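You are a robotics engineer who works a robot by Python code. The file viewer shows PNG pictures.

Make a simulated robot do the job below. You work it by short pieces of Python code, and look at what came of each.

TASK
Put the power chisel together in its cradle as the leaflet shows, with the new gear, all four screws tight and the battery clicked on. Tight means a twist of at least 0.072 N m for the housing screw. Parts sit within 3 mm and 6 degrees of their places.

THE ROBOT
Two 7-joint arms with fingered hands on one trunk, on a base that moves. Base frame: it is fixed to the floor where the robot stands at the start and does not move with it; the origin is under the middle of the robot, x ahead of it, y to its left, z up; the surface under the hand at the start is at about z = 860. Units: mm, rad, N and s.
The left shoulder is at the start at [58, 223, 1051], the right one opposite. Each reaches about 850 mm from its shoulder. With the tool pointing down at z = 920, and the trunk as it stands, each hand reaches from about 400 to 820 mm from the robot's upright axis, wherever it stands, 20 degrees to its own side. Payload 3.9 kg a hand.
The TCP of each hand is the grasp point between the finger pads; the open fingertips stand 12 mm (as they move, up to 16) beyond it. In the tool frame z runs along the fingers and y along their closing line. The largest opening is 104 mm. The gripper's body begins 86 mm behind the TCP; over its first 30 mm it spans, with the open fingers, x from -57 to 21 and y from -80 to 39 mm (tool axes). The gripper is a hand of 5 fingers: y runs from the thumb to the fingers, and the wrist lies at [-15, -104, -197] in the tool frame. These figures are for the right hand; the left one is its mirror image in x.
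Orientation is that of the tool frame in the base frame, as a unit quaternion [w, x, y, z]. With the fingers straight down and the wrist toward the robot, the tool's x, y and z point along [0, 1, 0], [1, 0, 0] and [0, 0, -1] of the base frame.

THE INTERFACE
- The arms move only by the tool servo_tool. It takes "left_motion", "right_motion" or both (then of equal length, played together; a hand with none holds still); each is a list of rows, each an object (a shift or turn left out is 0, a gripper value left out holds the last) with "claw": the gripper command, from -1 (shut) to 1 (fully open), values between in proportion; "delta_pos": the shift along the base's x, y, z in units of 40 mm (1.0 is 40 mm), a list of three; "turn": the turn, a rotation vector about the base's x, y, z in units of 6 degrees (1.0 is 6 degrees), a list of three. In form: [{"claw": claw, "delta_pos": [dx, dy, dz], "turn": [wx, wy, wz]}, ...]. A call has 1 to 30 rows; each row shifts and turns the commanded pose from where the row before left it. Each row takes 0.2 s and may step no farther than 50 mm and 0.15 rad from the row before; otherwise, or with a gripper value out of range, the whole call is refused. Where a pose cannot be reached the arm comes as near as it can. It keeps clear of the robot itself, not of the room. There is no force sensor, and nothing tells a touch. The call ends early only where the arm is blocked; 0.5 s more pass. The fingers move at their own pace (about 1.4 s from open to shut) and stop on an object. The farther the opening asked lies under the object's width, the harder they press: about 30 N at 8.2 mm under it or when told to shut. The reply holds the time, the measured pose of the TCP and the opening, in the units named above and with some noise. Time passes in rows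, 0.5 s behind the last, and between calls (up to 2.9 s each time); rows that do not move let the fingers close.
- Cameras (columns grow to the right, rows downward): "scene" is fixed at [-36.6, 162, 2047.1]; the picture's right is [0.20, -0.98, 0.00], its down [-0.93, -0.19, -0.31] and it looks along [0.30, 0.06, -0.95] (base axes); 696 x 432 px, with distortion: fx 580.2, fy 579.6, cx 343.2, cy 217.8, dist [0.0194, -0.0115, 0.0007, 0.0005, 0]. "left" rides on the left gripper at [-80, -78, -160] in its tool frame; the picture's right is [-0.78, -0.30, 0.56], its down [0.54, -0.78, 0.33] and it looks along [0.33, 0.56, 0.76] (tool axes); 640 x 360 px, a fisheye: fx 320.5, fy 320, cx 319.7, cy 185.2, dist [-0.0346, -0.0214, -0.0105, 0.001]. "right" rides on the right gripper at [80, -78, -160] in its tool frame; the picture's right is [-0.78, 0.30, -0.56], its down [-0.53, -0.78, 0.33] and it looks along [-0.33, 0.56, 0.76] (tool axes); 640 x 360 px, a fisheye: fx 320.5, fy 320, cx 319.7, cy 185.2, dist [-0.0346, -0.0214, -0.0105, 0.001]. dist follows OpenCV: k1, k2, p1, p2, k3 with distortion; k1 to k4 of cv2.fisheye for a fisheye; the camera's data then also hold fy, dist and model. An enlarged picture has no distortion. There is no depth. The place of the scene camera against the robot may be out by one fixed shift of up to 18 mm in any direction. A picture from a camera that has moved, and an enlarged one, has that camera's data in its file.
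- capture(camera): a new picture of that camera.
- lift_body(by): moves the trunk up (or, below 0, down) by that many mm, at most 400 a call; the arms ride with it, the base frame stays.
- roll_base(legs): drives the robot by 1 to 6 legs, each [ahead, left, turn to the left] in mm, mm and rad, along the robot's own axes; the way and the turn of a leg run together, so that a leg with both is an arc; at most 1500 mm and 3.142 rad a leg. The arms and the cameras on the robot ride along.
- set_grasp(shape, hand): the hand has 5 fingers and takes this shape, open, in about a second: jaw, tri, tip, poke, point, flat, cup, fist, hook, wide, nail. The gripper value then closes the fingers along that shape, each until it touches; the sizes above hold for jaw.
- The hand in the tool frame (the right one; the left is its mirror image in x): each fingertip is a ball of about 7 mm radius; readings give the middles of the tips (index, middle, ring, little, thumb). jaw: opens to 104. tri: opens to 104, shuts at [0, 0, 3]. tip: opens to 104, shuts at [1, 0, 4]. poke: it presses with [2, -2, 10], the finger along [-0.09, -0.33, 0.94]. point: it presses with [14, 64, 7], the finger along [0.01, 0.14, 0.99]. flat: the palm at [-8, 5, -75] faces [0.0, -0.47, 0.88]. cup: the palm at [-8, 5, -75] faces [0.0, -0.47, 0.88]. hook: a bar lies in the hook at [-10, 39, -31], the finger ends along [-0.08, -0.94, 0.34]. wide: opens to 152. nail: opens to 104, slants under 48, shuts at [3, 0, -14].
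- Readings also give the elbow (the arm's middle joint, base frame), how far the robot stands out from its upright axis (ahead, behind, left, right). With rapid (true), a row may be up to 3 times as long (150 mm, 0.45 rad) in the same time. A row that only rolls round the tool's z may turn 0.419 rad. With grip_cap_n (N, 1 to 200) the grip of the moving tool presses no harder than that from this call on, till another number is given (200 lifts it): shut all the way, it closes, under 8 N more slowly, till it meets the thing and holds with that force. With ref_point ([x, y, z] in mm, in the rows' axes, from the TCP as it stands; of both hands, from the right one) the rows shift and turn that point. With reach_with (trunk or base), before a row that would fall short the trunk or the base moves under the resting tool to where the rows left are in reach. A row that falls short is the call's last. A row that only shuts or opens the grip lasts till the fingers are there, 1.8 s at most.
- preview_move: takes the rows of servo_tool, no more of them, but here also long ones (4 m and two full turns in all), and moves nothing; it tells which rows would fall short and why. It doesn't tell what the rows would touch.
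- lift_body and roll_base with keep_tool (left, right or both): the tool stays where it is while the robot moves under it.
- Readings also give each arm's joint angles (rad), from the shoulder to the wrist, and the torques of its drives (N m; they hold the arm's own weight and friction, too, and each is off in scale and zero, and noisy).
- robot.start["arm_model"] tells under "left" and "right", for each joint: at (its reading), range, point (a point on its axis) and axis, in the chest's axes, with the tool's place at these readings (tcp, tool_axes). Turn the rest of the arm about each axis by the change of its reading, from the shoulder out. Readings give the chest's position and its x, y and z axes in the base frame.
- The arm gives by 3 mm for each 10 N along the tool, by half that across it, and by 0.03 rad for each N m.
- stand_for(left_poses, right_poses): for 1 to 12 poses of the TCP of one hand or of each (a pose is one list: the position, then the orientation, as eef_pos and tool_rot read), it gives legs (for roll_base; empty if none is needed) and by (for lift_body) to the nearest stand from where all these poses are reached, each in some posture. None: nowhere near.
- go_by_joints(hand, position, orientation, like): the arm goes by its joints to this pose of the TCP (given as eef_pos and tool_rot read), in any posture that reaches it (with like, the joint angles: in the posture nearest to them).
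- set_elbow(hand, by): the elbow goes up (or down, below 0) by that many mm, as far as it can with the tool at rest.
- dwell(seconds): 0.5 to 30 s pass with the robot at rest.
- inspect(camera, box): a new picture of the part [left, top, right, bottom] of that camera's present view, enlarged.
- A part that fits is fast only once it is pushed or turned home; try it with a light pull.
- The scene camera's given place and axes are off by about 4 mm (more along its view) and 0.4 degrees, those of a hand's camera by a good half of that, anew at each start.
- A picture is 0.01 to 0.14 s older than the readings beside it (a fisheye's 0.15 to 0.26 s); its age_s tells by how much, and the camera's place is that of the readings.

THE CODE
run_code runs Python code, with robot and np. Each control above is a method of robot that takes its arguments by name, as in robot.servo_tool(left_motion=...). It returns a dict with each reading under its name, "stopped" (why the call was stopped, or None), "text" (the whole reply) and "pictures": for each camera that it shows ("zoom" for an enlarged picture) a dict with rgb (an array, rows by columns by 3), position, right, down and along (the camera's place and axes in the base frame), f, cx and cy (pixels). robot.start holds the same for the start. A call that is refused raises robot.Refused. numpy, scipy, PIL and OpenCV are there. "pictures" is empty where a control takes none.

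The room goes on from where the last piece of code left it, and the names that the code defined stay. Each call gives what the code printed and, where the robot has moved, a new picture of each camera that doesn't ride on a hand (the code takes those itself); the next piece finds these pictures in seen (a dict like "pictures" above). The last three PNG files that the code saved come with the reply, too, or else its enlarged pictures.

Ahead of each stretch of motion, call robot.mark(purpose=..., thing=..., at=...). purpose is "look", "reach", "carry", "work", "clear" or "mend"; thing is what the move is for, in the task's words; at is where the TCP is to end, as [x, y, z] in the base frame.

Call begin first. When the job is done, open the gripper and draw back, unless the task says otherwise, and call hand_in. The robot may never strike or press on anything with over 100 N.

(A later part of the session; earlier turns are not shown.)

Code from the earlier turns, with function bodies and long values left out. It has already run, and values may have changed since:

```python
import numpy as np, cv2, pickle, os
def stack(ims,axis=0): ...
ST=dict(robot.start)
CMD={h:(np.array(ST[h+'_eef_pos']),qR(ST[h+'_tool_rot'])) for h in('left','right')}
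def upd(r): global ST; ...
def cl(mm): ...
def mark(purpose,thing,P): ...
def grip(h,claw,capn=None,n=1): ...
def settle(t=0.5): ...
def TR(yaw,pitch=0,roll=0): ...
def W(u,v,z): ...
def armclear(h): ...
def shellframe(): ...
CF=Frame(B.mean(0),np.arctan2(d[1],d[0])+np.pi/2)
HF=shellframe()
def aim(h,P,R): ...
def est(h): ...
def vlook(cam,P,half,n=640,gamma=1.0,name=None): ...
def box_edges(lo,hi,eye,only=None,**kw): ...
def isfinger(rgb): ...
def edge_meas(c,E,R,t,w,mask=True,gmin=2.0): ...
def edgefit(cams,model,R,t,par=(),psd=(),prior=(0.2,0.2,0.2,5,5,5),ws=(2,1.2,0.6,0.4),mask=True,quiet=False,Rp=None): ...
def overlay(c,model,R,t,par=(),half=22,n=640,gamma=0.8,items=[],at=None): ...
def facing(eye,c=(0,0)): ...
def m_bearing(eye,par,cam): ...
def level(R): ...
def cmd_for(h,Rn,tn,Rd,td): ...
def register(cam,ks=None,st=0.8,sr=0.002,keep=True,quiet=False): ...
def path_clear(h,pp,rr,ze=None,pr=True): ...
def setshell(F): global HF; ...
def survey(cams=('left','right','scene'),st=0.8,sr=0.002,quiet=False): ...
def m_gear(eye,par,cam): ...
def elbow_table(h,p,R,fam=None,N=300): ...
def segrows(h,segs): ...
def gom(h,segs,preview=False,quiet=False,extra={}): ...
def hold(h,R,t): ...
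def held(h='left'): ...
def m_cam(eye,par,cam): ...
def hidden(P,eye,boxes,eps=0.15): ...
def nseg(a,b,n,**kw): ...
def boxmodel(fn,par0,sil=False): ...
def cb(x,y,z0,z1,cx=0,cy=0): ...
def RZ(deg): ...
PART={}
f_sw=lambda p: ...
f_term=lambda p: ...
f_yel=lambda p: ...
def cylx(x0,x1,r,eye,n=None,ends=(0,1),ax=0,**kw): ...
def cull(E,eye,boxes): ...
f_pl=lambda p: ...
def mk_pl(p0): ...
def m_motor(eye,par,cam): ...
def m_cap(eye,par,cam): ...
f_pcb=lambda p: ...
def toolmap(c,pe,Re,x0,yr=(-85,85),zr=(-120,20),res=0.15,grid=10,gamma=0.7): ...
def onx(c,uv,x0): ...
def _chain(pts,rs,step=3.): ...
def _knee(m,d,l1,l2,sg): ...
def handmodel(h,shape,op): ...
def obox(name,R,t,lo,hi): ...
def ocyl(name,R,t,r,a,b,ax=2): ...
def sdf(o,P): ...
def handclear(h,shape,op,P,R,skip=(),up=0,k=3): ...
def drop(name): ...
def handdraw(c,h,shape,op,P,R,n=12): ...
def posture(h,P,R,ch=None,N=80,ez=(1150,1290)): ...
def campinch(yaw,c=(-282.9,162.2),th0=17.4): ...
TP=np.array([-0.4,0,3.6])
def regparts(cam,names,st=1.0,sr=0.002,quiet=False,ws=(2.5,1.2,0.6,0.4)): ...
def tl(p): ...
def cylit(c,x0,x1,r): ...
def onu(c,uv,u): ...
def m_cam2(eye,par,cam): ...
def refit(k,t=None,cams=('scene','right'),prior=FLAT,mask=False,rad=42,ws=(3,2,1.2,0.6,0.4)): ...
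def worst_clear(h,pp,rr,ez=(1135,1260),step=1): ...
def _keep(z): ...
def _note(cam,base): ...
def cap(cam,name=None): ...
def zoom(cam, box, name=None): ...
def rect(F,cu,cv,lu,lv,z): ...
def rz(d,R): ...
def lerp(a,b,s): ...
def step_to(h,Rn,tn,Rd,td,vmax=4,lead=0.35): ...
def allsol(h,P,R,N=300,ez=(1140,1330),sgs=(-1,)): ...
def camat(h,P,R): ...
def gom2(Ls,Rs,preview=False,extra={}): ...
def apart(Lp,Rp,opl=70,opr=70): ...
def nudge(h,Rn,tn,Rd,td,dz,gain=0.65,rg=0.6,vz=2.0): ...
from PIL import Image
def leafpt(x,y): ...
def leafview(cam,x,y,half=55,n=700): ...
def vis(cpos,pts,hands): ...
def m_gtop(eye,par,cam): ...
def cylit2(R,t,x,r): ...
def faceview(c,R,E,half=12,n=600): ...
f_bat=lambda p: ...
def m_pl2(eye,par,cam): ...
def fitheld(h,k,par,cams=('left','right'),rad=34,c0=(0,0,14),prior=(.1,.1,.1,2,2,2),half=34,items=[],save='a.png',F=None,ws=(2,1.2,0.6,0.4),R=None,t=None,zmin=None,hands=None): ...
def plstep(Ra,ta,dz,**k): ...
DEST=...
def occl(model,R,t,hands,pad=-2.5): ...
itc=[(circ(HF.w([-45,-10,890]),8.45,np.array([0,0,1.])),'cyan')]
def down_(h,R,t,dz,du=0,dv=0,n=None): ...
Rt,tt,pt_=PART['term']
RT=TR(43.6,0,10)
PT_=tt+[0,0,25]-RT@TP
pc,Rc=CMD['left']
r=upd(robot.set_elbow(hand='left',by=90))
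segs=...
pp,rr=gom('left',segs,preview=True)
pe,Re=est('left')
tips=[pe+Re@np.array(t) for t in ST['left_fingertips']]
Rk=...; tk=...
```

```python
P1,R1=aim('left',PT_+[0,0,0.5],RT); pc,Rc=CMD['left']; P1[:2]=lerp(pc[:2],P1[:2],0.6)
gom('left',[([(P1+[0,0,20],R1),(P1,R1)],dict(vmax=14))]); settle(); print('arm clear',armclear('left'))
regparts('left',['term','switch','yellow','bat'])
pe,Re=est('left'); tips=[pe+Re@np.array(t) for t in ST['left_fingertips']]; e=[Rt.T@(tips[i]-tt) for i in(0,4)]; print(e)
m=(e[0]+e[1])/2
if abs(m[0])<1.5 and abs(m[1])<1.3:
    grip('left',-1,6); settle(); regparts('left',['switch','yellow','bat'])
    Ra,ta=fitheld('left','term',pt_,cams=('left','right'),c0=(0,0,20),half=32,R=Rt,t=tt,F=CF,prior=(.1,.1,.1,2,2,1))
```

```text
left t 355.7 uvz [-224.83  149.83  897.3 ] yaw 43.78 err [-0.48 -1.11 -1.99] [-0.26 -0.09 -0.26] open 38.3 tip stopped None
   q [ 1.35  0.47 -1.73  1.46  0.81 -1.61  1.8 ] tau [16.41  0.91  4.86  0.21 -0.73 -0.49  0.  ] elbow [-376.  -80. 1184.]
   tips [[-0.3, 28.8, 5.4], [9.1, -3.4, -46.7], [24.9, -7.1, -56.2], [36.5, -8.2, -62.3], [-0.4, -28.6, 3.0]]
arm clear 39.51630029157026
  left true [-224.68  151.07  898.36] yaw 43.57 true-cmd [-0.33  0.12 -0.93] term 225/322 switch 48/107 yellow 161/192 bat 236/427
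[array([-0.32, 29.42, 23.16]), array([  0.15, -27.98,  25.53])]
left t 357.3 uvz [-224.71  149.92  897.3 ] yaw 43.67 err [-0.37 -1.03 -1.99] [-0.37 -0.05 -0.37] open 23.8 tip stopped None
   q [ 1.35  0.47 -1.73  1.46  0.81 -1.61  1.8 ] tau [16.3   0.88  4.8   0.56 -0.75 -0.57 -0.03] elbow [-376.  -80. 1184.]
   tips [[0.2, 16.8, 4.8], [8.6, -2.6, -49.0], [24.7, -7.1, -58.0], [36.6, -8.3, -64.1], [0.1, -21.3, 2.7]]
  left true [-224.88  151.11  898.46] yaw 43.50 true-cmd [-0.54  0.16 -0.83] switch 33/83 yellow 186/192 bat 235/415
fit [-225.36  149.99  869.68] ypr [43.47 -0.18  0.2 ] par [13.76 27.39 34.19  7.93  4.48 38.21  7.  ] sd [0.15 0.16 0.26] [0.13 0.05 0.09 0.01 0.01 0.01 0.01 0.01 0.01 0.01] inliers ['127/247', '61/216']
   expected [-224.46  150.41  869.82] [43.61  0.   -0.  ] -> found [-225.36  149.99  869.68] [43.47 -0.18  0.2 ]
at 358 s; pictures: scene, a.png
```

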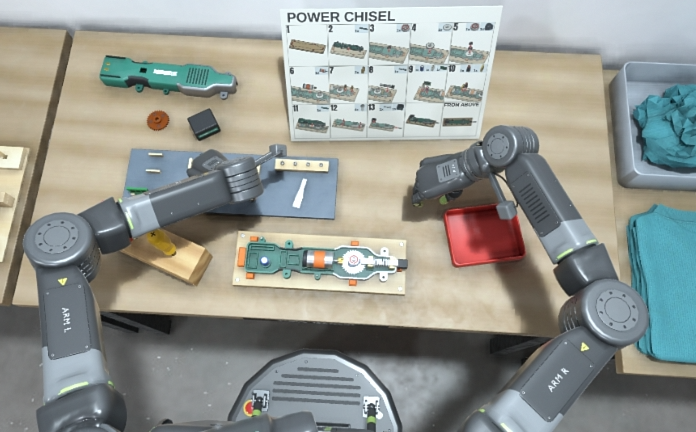

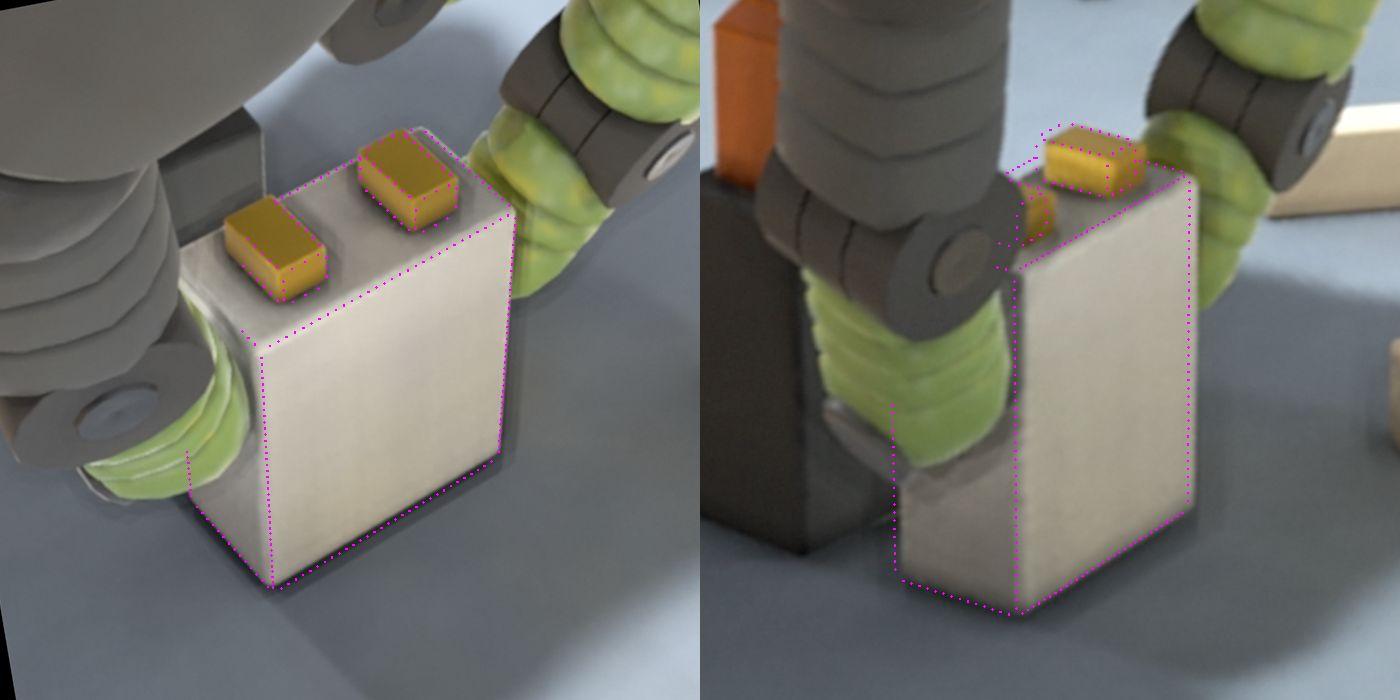

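```python
Ra,ta=Rt,tt+0.3*(ta-tt)
hold('left',Ra,ta); drop('term'); pc,Rc=CMD['left']
td=DEST['term']+[0,0,19]; P1,R1=cmd_for('left',Ra,ta,HF.R,td)
segs=[([(pc+[0,0,12],Rc)],dict(n=2,ease=False)),([(pc+[0,0,58],Rc),(W(-185,90,985),rz(-20,Rc)),(P1+[0,0,38]+CF.R@[-3,10,0],R1),(P1+[0,0,18],R1),(P1,R1)],dict(vmax=32,wmax=0.14))]
pp,rr=gom('left',segs,preview=True); o=path_clear('left',pp,rr); w=worst_clear('left',pp,rr,ez=(1130,1260))
if o[:,0].min()>30:
    mark('carry','terminal block',P1-[0,0,18])
    gom('left',segs); settle(); survey(); print(armclear('left'))
    itt=[(rect(HF,-71.95,-6,15.2,29.2,890),'cyan')]
    Ra,ta=fitheld('left','term',pt_,c0=(0,0,10),half=32,items=itt,ws=(3,2,1.2,0.6,0.4)); print(HF.R.T@(ta-DEST['term']))
```

```text
12 rows: every row is in reach
clr [39. 42. 45. 54. 72. 84. 87. 83. 81. 85. 91. 85. 80.] 
margin [0.4  0.39 0.38 0.35 0.31 0.32 0.31 0.32 0.33 0.33 0.26 0.27 0.28] 
elbow z [1184. 1187. 1190. 1198. 1213. 1223. 1228. 1229. 1228. 1224. 1218. 1204. 1198.] 
q end [ 1.4   0.6  -1.86  2.23  0.59 -1.61  1.69]
worst clr [20. 20. 21. 22. 26. 35. 42. 50. 56. 62. 69. 67. 66.]
left t 360.7 uvz [-138.67   -7.14  929.8 ] yaw 0.26 err [-1.55 -1.39 -0.21] [-0.11  0.08 -0.14] open 21.1 tip stopped None
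   q [ 1.42  0.59 -1.87  2.23  0.6  -1.61  1.7 ] tau [12.86  1.05  4.65  1.71 -0.65 -0.52  0.02] elbow [-413.  -96. 1201.]
   tips [[-0.5, 17.8, 5.0], [8.5, -1.9, -59.4], [25.6, -5.6, -65.8], [36.7, -6.5, -69.8], [0.1, -21.3, 2.7]]
  left true [-137.67   -5.99  930.22] yaw 0.22 true-cmd [-0.55 -0.24  0.21] cHn 0.05 cHf 0.05
  right true [216.17 110.09 974.67] yaw 100.02 true-cmd [ 1.17  0.09 -0.33] boltBR 0.03 boltFR 0.03 cHn 0.01 cHf 0.01 cFn 0.03 cFf 0.01
  shell [-66.15  -0.34] -0.040 deg cHn 0.02 cHf 0.02 cFn 0.01 cFf 0.02
82.03933373535446
fit [-138.22   -7.48  902.21] ypr [-1.32  0.91 -0.72] par [13.76 27.39 34.18  7.93  4.48 38.21  7.  ] sd [0.11 0.14 0.25] [0.07 0.05 0.06 0.01 0.01 0.01 0.01 0.01 0.01 0.01] inliers ['117/210', '105/249']
   expected [-71.97  -6.41 901.54] [ 0.37 -0.   -0.02] -> found [-72.07  -7.19 902.21] [-1.28  0.91 -0.72]
[-0.1  -1.2  20.71]
at 361 s; pictures: scene, a.png
```

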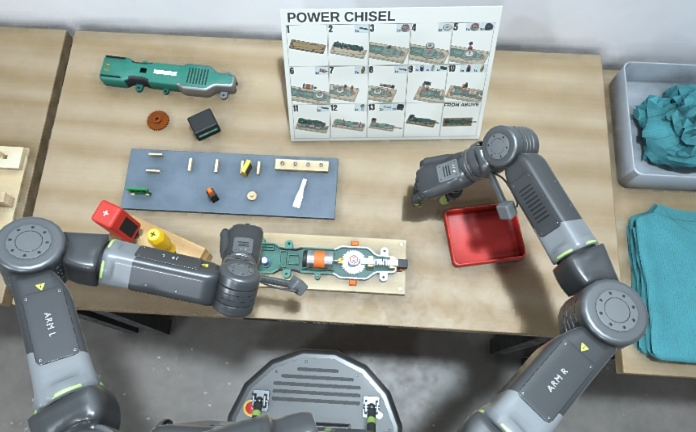

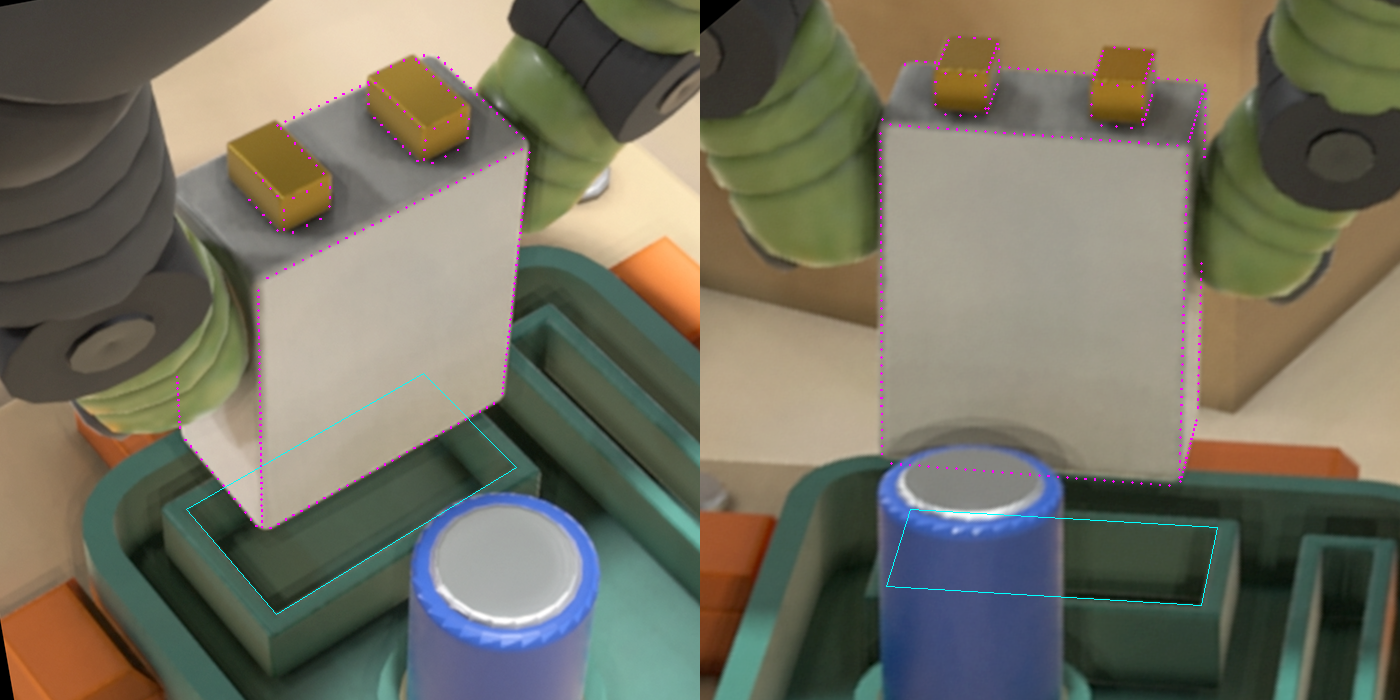

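```python
def corners(R,t,k,lx,ly):
    E=np.array([HF.R.T@(t+R@[a*lx/2,b*ly/2,0]-DEST[k]-HF.R@[a*lx/2,b*ly/2,0]) for a,b in((-1,-1),(1,-1),(1,1),(-1,1))]); print('corner errors',E.round(2).tolist()); return E
nudge('left',Ra,ta,HF.R,DEST['term'],10.3,gain=0.7,rg=0.7,vz=4)
Ra,ta=fitheld('left','term',pt_,c0=(0,0,12),half=30,items=itt); E=corners(Ra,ta,'term',14,28)
```

```text
fit [-137.46   -5.62  891.19] ypr [2.01 0.08 0.83] par [13.76 27.39 34.18  7.93  4.48 38.21  7.  ] sd [0.11 0.17 0.24] [0.09 0.06 0.06 0.01 0.01 0.01 0.01 0.01 0.01 0.01] inliers ['113/186', '129/230']
   expected [-71.74  -5.66 891.17] [-0.41  0.27 -0.34] -> found [-71.3   -5.31 891.19] [2.05 0.08 0.83]
corner errors [[1.17, 0.43, 9.5], [1.16, 0.93, 9.48], [0.16, 0.91, 9.89], [0.16, 0.41, 9.91]]
at 363 s; pictures: scene, a.png
```

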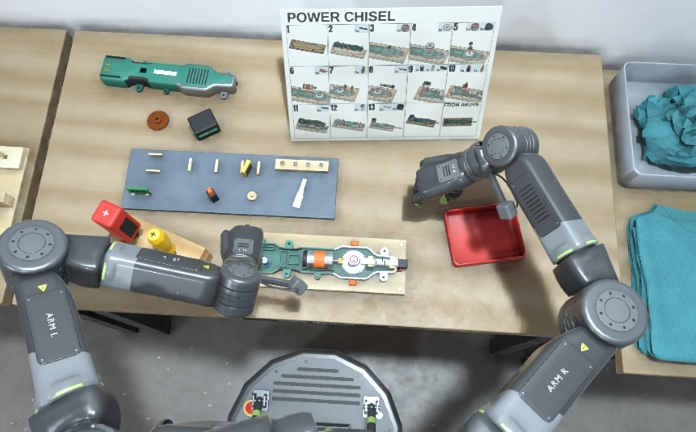

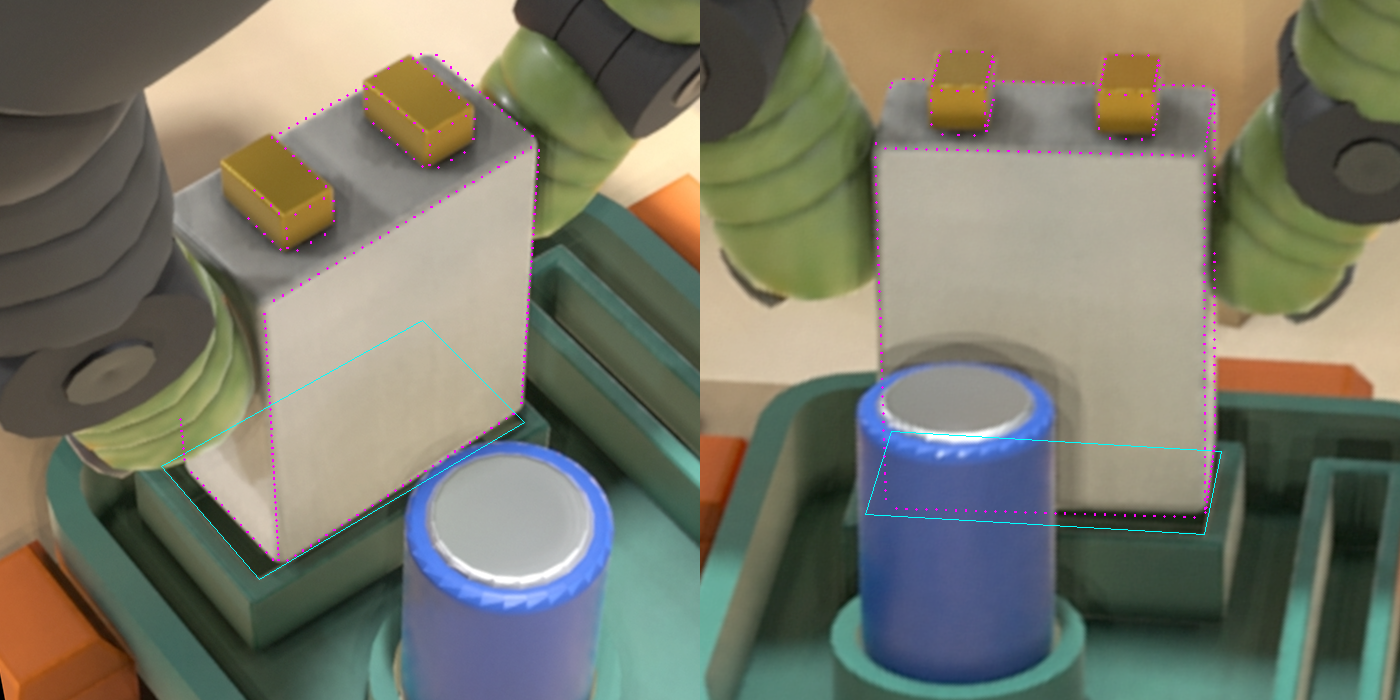

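```python
nudge('left',Ra,ta,HF.R,DEST['term'],0,gain=0.6,rg=0.6)
Ra,ta=fitheld('left','term',pt_,c0=(0,0,12),half=30,items=itt); E=corners(Ra,ta,'term',14,28); print(ST['left_fingertips'][0],ST['left_fingertips'][4])
if np.abs(E[:,:2]).max()<0.45:
    down_('left',Ra,ta,4.2); Ra,ta=fitheld('left','term',pt_,c0=(0,0,16),half=30,items=itt,zmin=891,ws=(3,2,1.2,0.6,0.4)); E=corners(Ra,ta,'term',14,28)
```

```text
fit [-138.11   -5.82  891.27] ypr [ 0.81 -0.02  0.68] par [13.76 27.39 34.18  7.93  4.48 38.21  7.  ] sd [0.13 0.14 0.22] [0.07 0.07 0.06 0.01 0.01 0.01 0.01 0.01 0.01 0.01] inliers ['123/204', '118/218']
   expected [-71.87  -5.72 891.53] [0.78 0.09 0.43] -> found [-71.96  -5.52 891.27] [ 0.85 -0.02  0.68]
corner errors [[0.22, 0.37, 9.61], [0.22, 0.57, 9.61], [-0.2, 0.57, 9.94], [-0.2, 0.36, 9.94]]
[0.1, 17.4, 3.9] [-0.9, -21.6, 3.4]
at 364 s; pictures: scene, a.png
```

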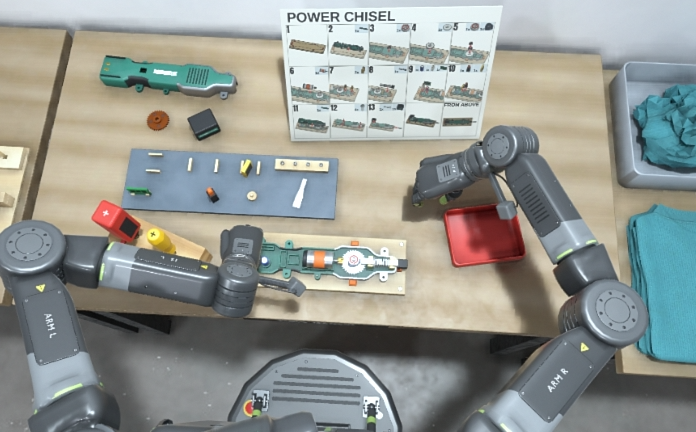

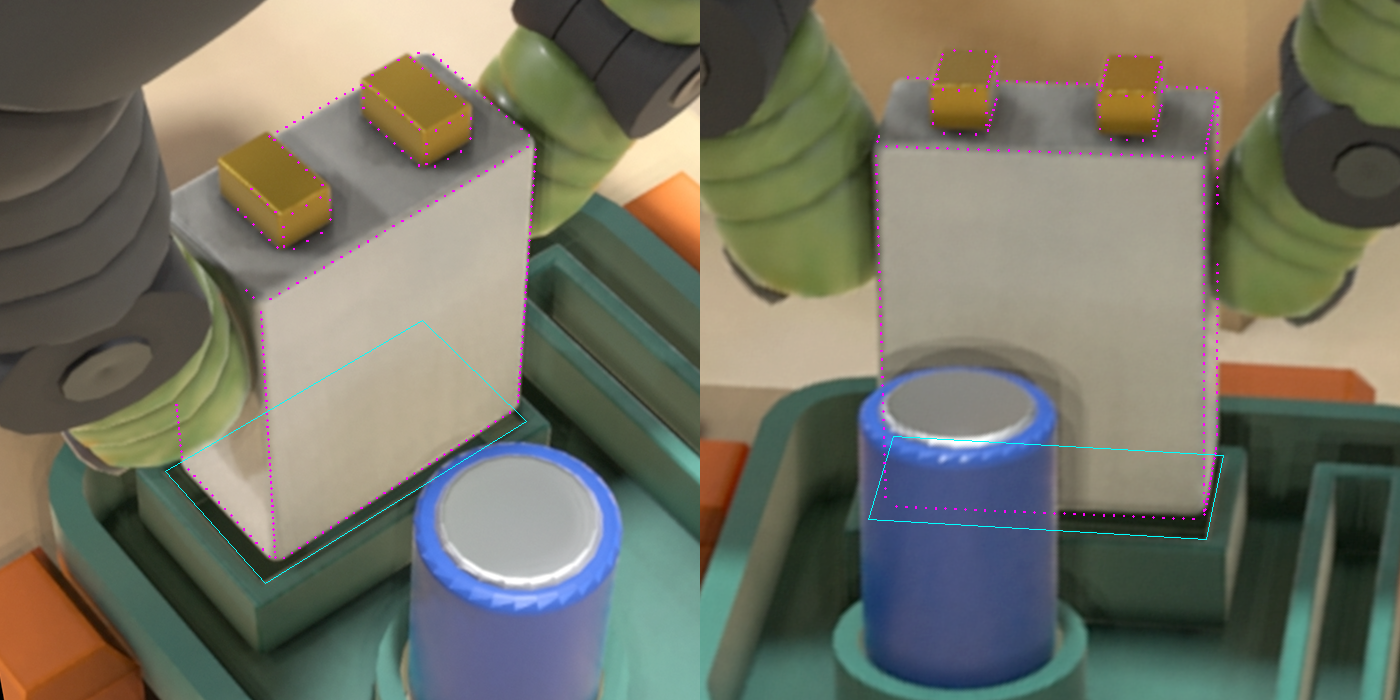

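```python
def enter(h,R,t,dz,du=0,dv=0,yaw=0):
    hold(h,R,t); pc,Rc=CMD[h]; P=pc+CF.R@[du,dv,-0.3]; R1=rz(yaw,Rc)
    gom(h,[([(P,R1)],dict(n=1)),([(P-[0,0,dz-0.3],R1)],dict(n=max(1,int(round(dz/2.2))),ease=False))],quiet=True); settle(); survey(quiet=True)
enter('left',Ra,ta,4.3,dv=-0.35,yaw=-0.3)
Ra,ta=fitheld('left','term',pt_,c0=(0,0,16),half=30,items=itt,zmin=891,ws=(3,2,1.2,0.6,0.4)); E=corners(Ra,ta,'term',14,28)
```

```text
fit [-138.8    -6.01  886.49] ypr [-1.22  1.57  0.25] par [13.76 27.39 34.18  7.93  4.48 38.21  7.  ] sd [0.17 0.28 0.27] [0.16 0.1  0.06 0.01 0.01 0.01 0.01 0.01 0.01 0.01] inliers ['106/176', '110/200']
   expected [-71.3   -5.49 886.22] [ 0.82 -0.07  0.76] -> found [-72.64  -5.72 886.49] [-1.18  1.57  0.25]
corner errors [[-0.96, 0.43, 5.12], [-0.97, 0.14, 4.74], [-0.39, 0.13, 4.86], [-0.38, 0.42, 5.25]]
at 365 s; pictures: scene, a.png
```

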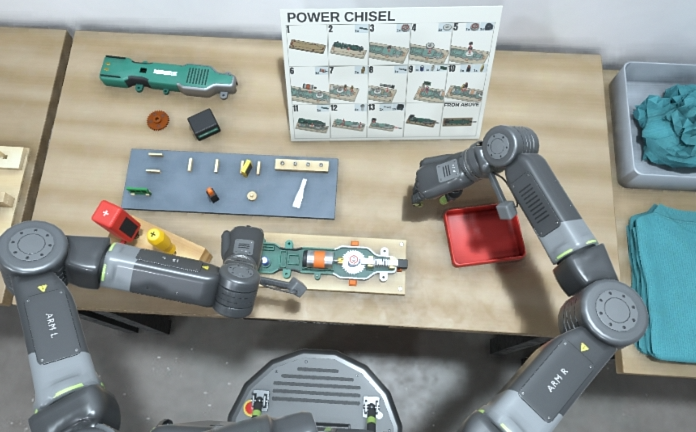

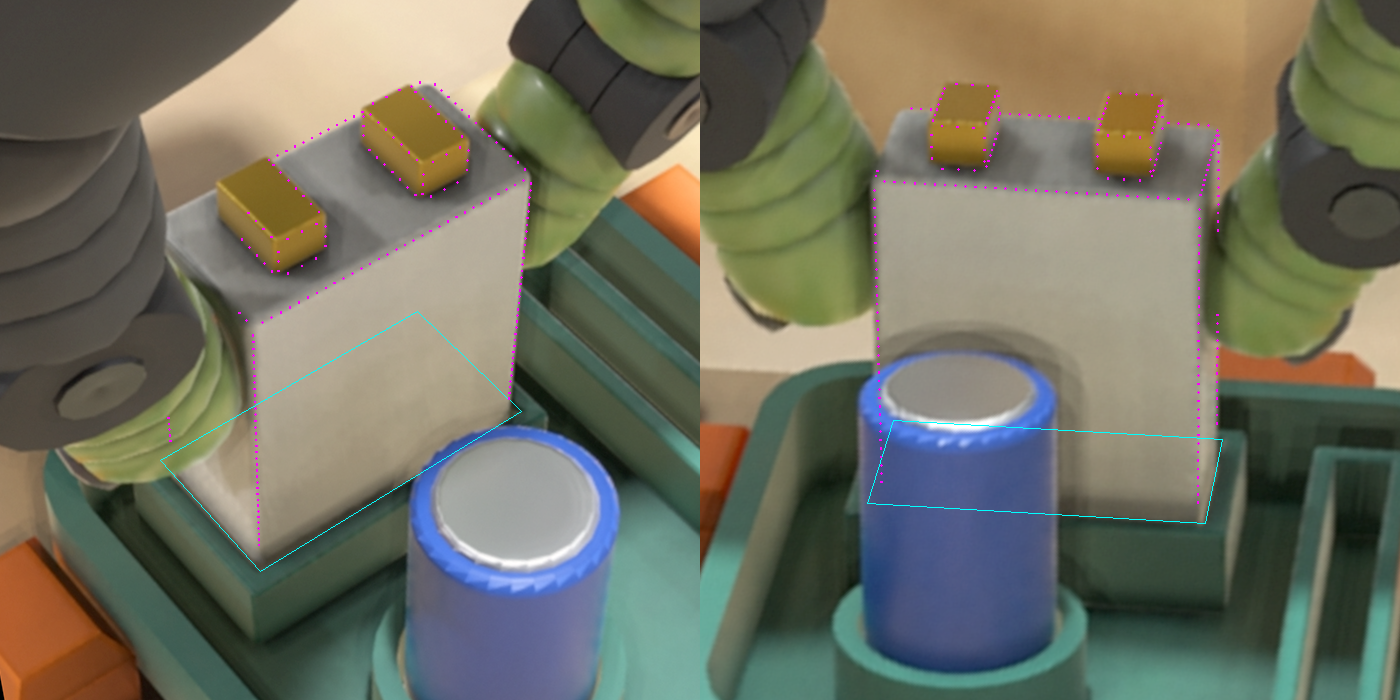

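```python
hold('left',Ra,ta); pc,Rc=CMD['left']; gom('left',[([(pc+CF.R@[0.0,-0.1,-4.0],Rc)],dict(n=2,ease=False))],quiet=True)
PART['term']=(HF.R.copy(),DEST['term'].copy(),pt_); obox('term.b',HF.R,DEST['term'],[-7.3,-14.3,0],[7.3,14.3,34.3]); obox('term.c',HF.R,DEST['term'],[-4.3,-9.6,34],[4.3,9.6,38.5])
Rq,tq,pq=PART['pcb']
for yw,pi,ro in((-89.7,0,0),(-89.7,0,10),(-89.7,0,20),(-89.7,0,30),(90.3,0,0),(90.3,0,-15)):
    R=TR(yw,pi,ro); P=tq+[0,0,24]-R@TP; print(yw,pi,ro,'wrist',CF.l(P+R@[15,-104,-197]).round(0),handclear('left','tip',56,P,R,skip=('pcb',),up=30,k=2)); allsol('left',P,R,ez=(1110,1260))
    R=TR(yw-0.3,pi,ro); P=DEST['pcb']+[0,0,24]-R@TP; print('   place',handclear('left','tip',52,P,R,up=30,k=2),handclear('left','tip',41,P,R,up=30,k=1)); allsol('left',P,R,ez=(1110,1260))
```

```text
-89.7 0 0 wrist [-501.  146. 1095.] [(14.2, 'slot2', 'index'), (15.5, 'slot1', 'thumb')]
  elbow [-440. -150. 1114.] clr 47 margin 0.36 [ 0.96  0.68 -0.63  0.75  1.53 -1.64 -1.7 ]
  elbow [-461. -148. 1156.] clr 62 margin 0.55 [ 1.15  0.79 -1.22  0.75  1.99 -1.46 -1.74]
  elbow [-458. -130. 1214.] clr 62 margin 0.25 [ 1.46  0.78 -2.04  0.75  2.61 -1.28 -1.9 ]
   place [(8.0, 'term.b', 'thumb'), (13.6, 'term.c', 'thumb')] [(5.6, 'term.b', 'thumb')]
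  elbow [-455. -162. 1118.] clr 11 margin 0.76 [ 0.99  0.76 -1.23  1.76  1.58 -1.06 -0.77]
  elbow [-461. -144. 1167.] clr 17 margin 0.76 [ 1.22  0.79 -1.55  1.76  1.73 -0.88 -0.79]
  elbow [-457. -129. 1210.] clr 28 margin 0.73 [ 1.43  0.77 -1.83  1.76  1.89 -0.72 -0.84]
  elbow [-444. -115. 1251.] clr 35 margin 0.47 [ 1.61  0.72 -2.09  1.76  2.09 -0.58 -0.95]
-89.7 0 10 wrist [-501.  111. 1094.] [(14.1, 'slot2', 'index'), (15.5, 'slot1', 'thumb')]
  elbow [-475. -191. 1110.] clr 53 margin 0.57 [ 0.85  0.83 -0.7   1.01  1.69 -1.43 -1.71]
  elbow [-496. -183. 1169.] clr 53 margin 0.75 [ 1.14  0.95 -1.34  1.01  2.11 -1.21 -1.79]
  elbow [-493. -164. 1222.] clr 53 margin 0.31 [ 1.47  0.93 -1.99  1.01  2.55 -1.06 -1.95]
   place [(7.4, 'term.b', 'thumb'), (12.7, 'term.c', 'thumb')] [(4.0, 'term.b', 'thumb')]
  elbow [-467. -182. 1110.] clr 12 margin 0.62 [ 0.91  0.81 -1.19  1.9   1.38 -0.97 -0.73]
  elbow [-475. -163. 1157.] clr 19 margin 0.62 [ 1.15  0.85 -1.49  1.9   1.48 -0.8  -0.69]
  elbow [-471. -142. 1211.] clr 26 margin 0.62 [ 1.43  0.83 -1.86  1.9   1.6  -0.59 -0.68]
  elbow [-455. -124. 1260.] clr 26 margin 0.41 [ 1.65  0.76 -2.16  1.9   1.76 -0.41 -0.73]
-89.7 0 20 wrist [-501.   76. 1088.] [(14.0, 'slot2', 'index'), (15.5, 'slot1', 'thumb')]
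  elbow [-501. -226. 1115.] clr 39 margin 0.80 [ 0.76  0.95 -0.74  1.19  1.8  -1.21 -1.77]
  elbow [-516. -218. 1161.] clr 39 margin 0.78 [ 1.01  1.05 -1.22  1.19  2.08 -1.04 -1.85]
  elbow [-517. -201. 1210.] clr 39 margin 0.43 [ 1.36  1.06 -1.8   1.19  2.43 -0.89 -1.99]
  elbow [-506. -180. 1250.] clr 39 margin 0.06 [ 1.64  0.99 -2.27  1.19  2.8  -0.81 -2.19]
   place [(6.1, 'term.b', 'thumb'), (10.9, 'term.c', 'thumb')] [(2.2, 'term.b', 'thumb')]
  elbow [-482. -195. 1117.] clr 20 margin 0.50 [ 0.9   0.88 -1.26  2.01  1.17 -0.83 -0.65]
  elbow [-487. -171. 1169.] clr 24 margin 0.50 [ 1.19  0.9  -1.62  2.01  1.2  -0.64 -0.54]
  elbow [-481. -152. 1213.] clr 24 margin 0.50 [ 1.43  0.87 -1.91  2.01  1.19 -0.49 -0.42]
  elbow [-466. -134. 1255.] clr 24 margin 0.39 [ 1.64  0.8  -2.18  2.01  1.14 -0.33 -0.26]
-89.7 0 30 wrist [-501.   43. 1075.] [(14.0, 'slot2', 'index'), (15.5, 'slot1', 'thumb')]
  elbow [-518. -256. 1119.] clr 25 margin 0.97 [ 0.65  1.04 -0.74  1.33  1.89 -0.99 -1.89]
  elbow [-530. -246. 1160.] clr 25 margin 0.73 [ 0.9   1.13 -1.16  1.33  2.13 -0.85 -1.97]
  elbow [-532. -228. 1206.] clr 25 margin 0.40 [ 1.3   1.15 -1.75  1.33  2.47 -0.71 -2.14]
  elbow [-523. -206. 1247.] clr 25 margin 0.00 [ 1.62  1.08 -2.26  1.33  2.86 -0.63 -2.38]
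   place [(4.9, 'term.b', 'thumb'), (9.2, 'term.c', 'thumb')] [(0.5, 'term.b', 'thumb')]
  elbow [-492. -207. 1119.] clr 33 margin 0.41 [ 0.88  0.93 -1.33  2.11  0.88 -0.7  -0.52]
  elbow [-494. -179. 1172.] clr 33 margin 0.41 [ 1.2   0.94 -1.71  2.11  0.79 -0.55 -0.29]
  elbow [-486. -158. 1212.] clr 33 margin 0.41 [ 1.43  0.9  -1.99  2.11  0.65 -0.45 -0.04]
90.3 0 0 wrist [-293.  116. 1095.] [(14.3, 'slot2', 'thumb'), (15.4, 'slot1', 'index')]
  elbow [-442. -146. 1126.] clr -24 margin 0.16 [ 1.04  0.71 -1.2   1.36  0.64 -1.85  2.1 ]
  elbow [-449. -130. 1176.] clr -6 margin 0.30 [ 1.28  0.74 -1.59  1.36  0.89 -1.71  2.24]
  elbow [-439. -112. 1231.] clr 11 margin 0.48 [ 1.53  0.7  -2.02  1.36  1.14 -1.53  2.35]
   place [(8.6, 'term.b', 'index'), (13.6, 'term.c', 'middle')] [(6.2, 'term.b', 'index')]
  elbow [-305.  -61. 1171.] clr 50 margin 0.00 [ 1.33  0.25 -1.73  1.63  1.22 -2.01  2.97]
90.3 0 -15 wrist [-293.   65. 1084.] [(14.2, 'slot2', 'thumb'), (15.5, 'slot1', 'index')]
  elbow [-468. -181. 1112.] clr -36 margin 0.26 [ 0.92  0.82 -1.14  1.59  0.49 -1.74  2.31]
  elbow [-477. -163. 1162.] clr -25 margin 0.37 [ 1.17  0.86 -1.51  1.59  0.68 -1.64  2.47]
  elbow [-474. -146. 1206.] clr -16 margin 0.41 [ 1.4   0.84 -1.85  1.59  0.83 -1.52  2.59]
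  elbow [-459. -127. 1250.] clr -7 margin 0.30 [ 1.61  0.77 -2.18  1.59  0.98 -1.39  2.7 ]
   place [(8.4, 'term.c', 'ring'), (8.6, 'term.b', 'index')] [(5.5, 'term.b', 'index')]
  elbow [-288.  -48. 1231.] clr 89 margin 0.04 [ 1.54  0.19 -2.04  1.79  1.25 -1.79 -2.97]
at 366 s; pictures: scene
```

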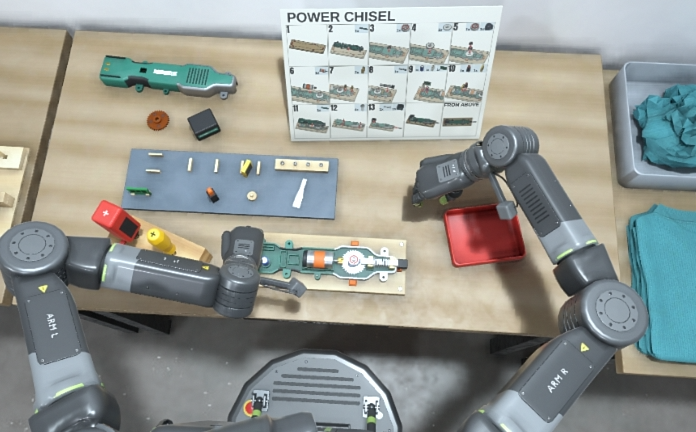

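```python
for yw,pi,ro in((-89.7,6,3),):
    R=TR(yw,pi,ro); P=tq+[0,0,24]-R@TP; print(yw,pi,ro,'wrist',CF.l(P+R@[15,-104,-197]).round(0),handclear('left','tip',56,P,R,skip=('pcb',),up=30,k=2)); allsol('left',P,R,ez=(1110,1260))
    R=TR(yw-0.3,pi,ro); P=DEST['pcb']+[0,0,24]-R@TP; print('   place',handclear('left','tip',52,P,R,up=30,k=2),handclear('left','tip',41,P,R,up=30,k=1)); allsol('left',P,R,ez=(1110,1260))
RQ=TR(-89.7,6,3); PQ=tq+[0,0,24]-RQ@TP
pc,Rc=CMD['left']
segs=[([(pc+[0,0,16],Rc)],dict(n=1,ease=False)),([(pc+[0,0,50],Rc),(W(-150,70,1005),TR(-15,2,8)),(W(-230,170,1020),TR(-60,6,4)),(W(-350,160,1000),RQ),(PQ+[0,0,60]+CF.R@[0,3,0],RQ),(PQ+[0,0,32],RQ)],dict(vmax=36,wmax=0.14,claw=(cl(58),0.2,0.7)))]
pp,rr=gom('left',segs,preview=True); path_clear('left',np.r_[pp,[PQ]],np.r_[rr,[RQ]]); worst_clear('left',pp,rr,ez=(1140,1260));
```

```text
-89.7 6 3 wrist [-480.  135. 1105.] [(11.5, 'slot2', 'index'), (18.1, 'slot1', 'thumb')]
  elbow [-455. -167. 1112.] clr 43 margin 0.45 [ 0.92  0.75 -0.69  0.94  1.52 -1.55 -1.61]
  elbow [-474. -164. 1153.] clr 43 margin 0.62 [ 1.1   0.84 -1.15  0.94  1.84 -1.38 -1.63]
  elbow [-479. -154. 1196.] clr 43 margin 0.69 [ 1.33  0.87 -1.65  0.94  2.18 -1.23 -1.7 ]
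  elbow [-470. -138. 1236.] clr 43 margin 0.31 [ 1.56  0.82 -2.15  0.94  2.55 -1.11 -1.84]
   place [(7.6, 'term.b', 'thumb'), (13.0, 'term.c', 'thumb')] [(5.0, 'term.b', 'thumb')]
  elbow [-445. -158. 1111.] clr 17 margin 0.71 [ 0.97  0.72 -1.2   1.81  1.41 -1.15 -0.66]
  elbow [-454. -141. 1157.] clr 28 margin 0.71 [ 1.18  0.76 -1.48  1.81  1.52 -0.98 -0.64]
  elbow [-450. -123. 1212.] clr 43 margin 0.71 [ 1.44  0.75 -1.82  1.81  1.67 -0.77 -0.65]
18 rows: every row is in reach
clr [ 75.  82.  91.  91.  91.  94.  98. 103. 108. 111. 110. 109.  87.  70.  65.  62.  57.  47.  44.  43.] 
margin [0.31 0.28 0.26 0.25 0.33 0.44 0.54 0.65 0.78 0.83 0.86 0.91 0.91 0.8  0.68 0.64 0.65 0.7  0.71 0.74] 
elbow z [1190. 1198. 1208. 1231. 1246. 1255. 1259. 1263. 1265. 1263. 1258. 1251. 1245. 1238. 1233. 1227. 1219. 1209. 1203. 1189.] 
q end [ 1.29  0.87 -1.57  0.94  2.12 -1.25 -1.69]
worst clr [69. 69. 71. 81. 78. 68. 64. 63. 62. 61. 46. 47. 53. 48. 56. 58. 57. 47. 44.]
at 366 s; pictures: scene
```

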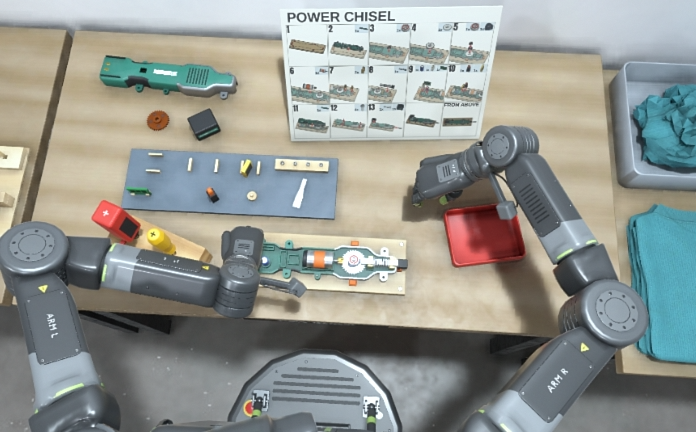

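```python
mark('clear','terminal block',pc+[0,0,50]); grip('left',cl(40))
mark('reach','circuit board',PQ)
gom('left',segs); settle(); print('arm clear',armclear('left'))
regparts('left',['switch','pcb','yellow','bat'])
pe,Re=est('left'); tips=[pe+Re@np.array(t) for t in ST['left_fingertips']]; print([Rq.T@(tips[i]-tq) for i in(0,4)])
Image.fromarray(vlook('left',tq+[0,0,30],50,n=700)['rgb']).save('b.png')
survey(('right','scene'))
Ra,ta=fitheld('left','term',pt_,cams=('scene','right'),c0=(0,0,20),half=30,R=HF.R,t=DEST['term'],prior=(.03,.03,.05,1,1,2),items=itt,zmin=891); PART['term']=(Ra,ta,pt_)
```

```text
left t 367.5 uvz [-138.85   -4.89  910.7 ] yaw -0.09 err [-1.07  0.87 -0.72] [0.16 0.28 0.15] open 38.9 tip stopped None
   q [ 1.37  0.6  -1.9   2.2   0.54 -1.57  1.7 ] tau [12.88  0.89  4.51  1.64 -0.73 -0.51  0.  ] elbow [-415.  -99. 1189.]
   tips [[0.1, 26.5, 4.8], [7.5, -3.9, -48.5], [25.6, -6.0, -57.6], [35.9, -8.5, -63.5], [-0.2, -28.8, 2.4]]
left t 371.7 uvz [-396.94  130.19  927.4 ] yaw -89.82 err [-0.23 -0.92 -2.18] [ 0.08 -0.02 -0.13] open 58.4 tip stopped None
   q [ 1.31  0.91 -1.51  1.02  2.07 -1.3  -1.62] tau [14.7   2.44  5.02  0.29  0.72 -0.16 -0.02] elbow [-491. -164. 1198.]
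   tips [[-0.4, 35.9, 4.0], [7.5, -3.9, -48.5], [25.1, -7.0, -54.8], [37.4, -8.5, -62.0], [0.4, -37.4, 2.8]]
arm clear 42.39690625744154
  left true [-395.94  131.39  927.3 ] yaw -89.94 true-cmd [ 0.77  0.28 -2.27] switch 124/316 pcb 230/273 yellow 136/222 bat 19/53
[array([36.43,  0.37, 49.57]), array([-36.33,   1.38,  58.47])]
  right true [215.23 110.28 974.85] yaw 100.00 true-cmd [ 0.23  0.28 -0.15] boltBR 0.04 boltFR 0.02 cHn 0.02 cHf 0.03 cFn 0.02 cFf 0.01
  shell [-66.15  -0.34] -0.041 deg cHn 0.02 cHf 0.00 cFn 0.01 cFf 0.02
fit [-138.6    -5.85  881.57] ypr [0.52 0.55 0.41] par [13.76 27.39 34.19  7.93  4.49 38.21  7.  ] sd [0.19 0.22 0.18] [0.12 0.1  0.06 0.01 0.01 0.01 0.01 0.01 0.01 0.01] inliers ['145/243', '103/236']
   expected [-71.97  -6.   881.5 ] [0. 0. 0.] -> found [-72.45  -5.56 881.57] [0.56 0.55 0.41]
at 372 s; pictures: scene, b.png, a.png
```

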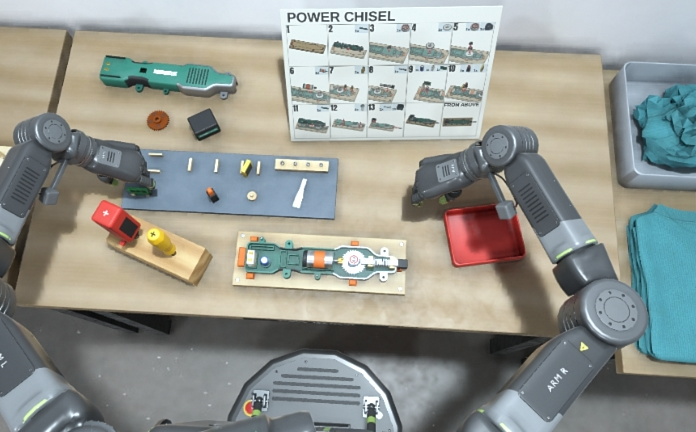

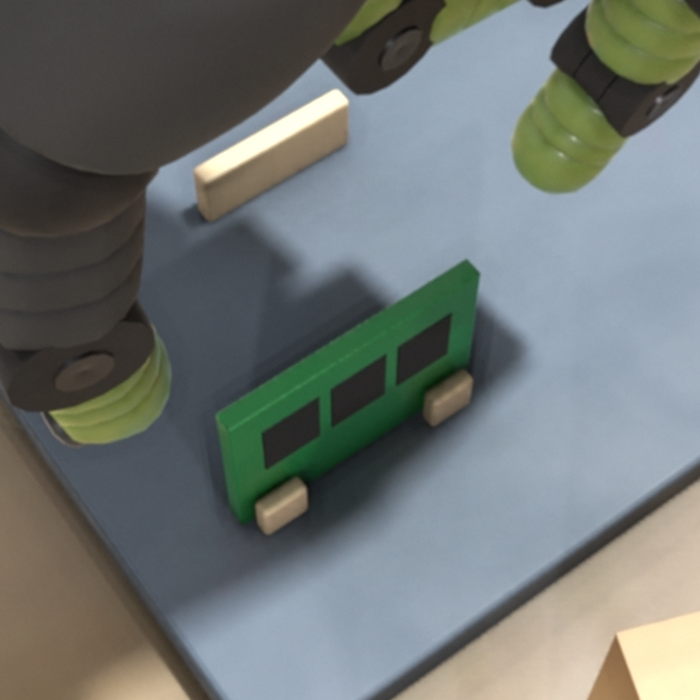

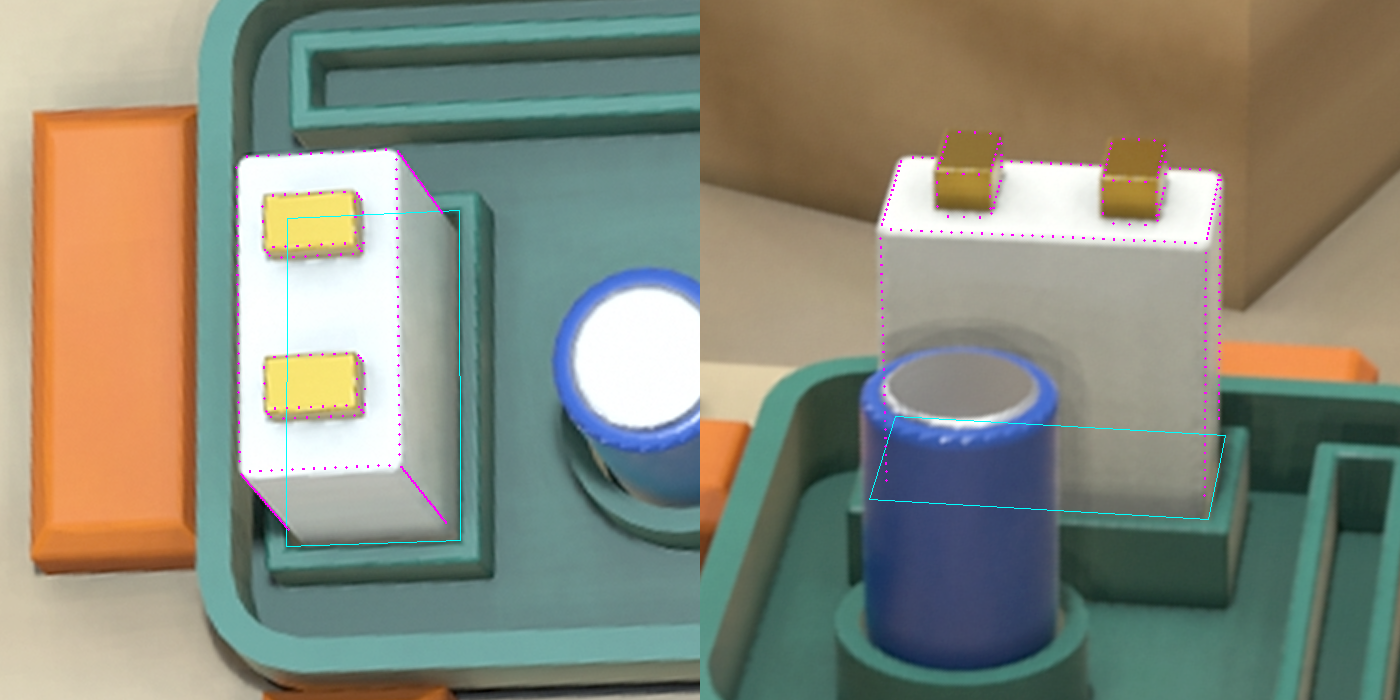

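```python
pc,Rc=CMD['left']; P1=pc+CF.R@[0,-0.55,-30.3]
gom('left',[([(P1+[0,0,15],Rc),(P1,Rc)],dict(vmax=12,claw=(cl(53),0.2,1)))]); settle(); print('arm clear',armclear('left'))
regparts('left',['switch','pcb','yellow','bat'])
pe,Re=est('left'); tips=[pe+Re@np.array(t) for t in ST['left_fingertips']]; e=[Rq.T@(tips[i]-tq) for i in(0,4)]; print(e)
stack([Image.fromarray(vlook(c,tq+[0,0,22],38,n=700)['rgb']) for c in('left','right')],1).save('a.png')
```

```text
left t 374.1 uvz [-395.98  130.56  898.  ] yaw -90.05 err [ 0.74 -0.   -1.28] [ 0.07 -0.01 -0.35] open 53.2 tip stopped None
   q [ 1.28  0.88 -1.55  0.96  2.1  -1.25 -1.67] tau [14.75  3.02  4.41  0.4   0.55 -0.15  0.02] elbow [-482. -160. 1187.]
   tips [[0.0, 34.6, 3.3], [7.5, -3.9, -48.5], [25.1, -7.0, -54.8], [36.3, -8.4, -62.1], [0.1, -33.6, 3.2]]
arm clear 41.63562088345117
  left true [-395.44  131.75  897.53] yaw -89.96 true-cmd [ 1.27  1.19 -1.75] switch 142/306 pcb 236/275 yellow 150/222 bat 6/15
[array([35.73,  0.97, 20.7 ]), array([-32.1 ,   1.35,  27.84])]
at 375 s; pictures: scene, a.png
```

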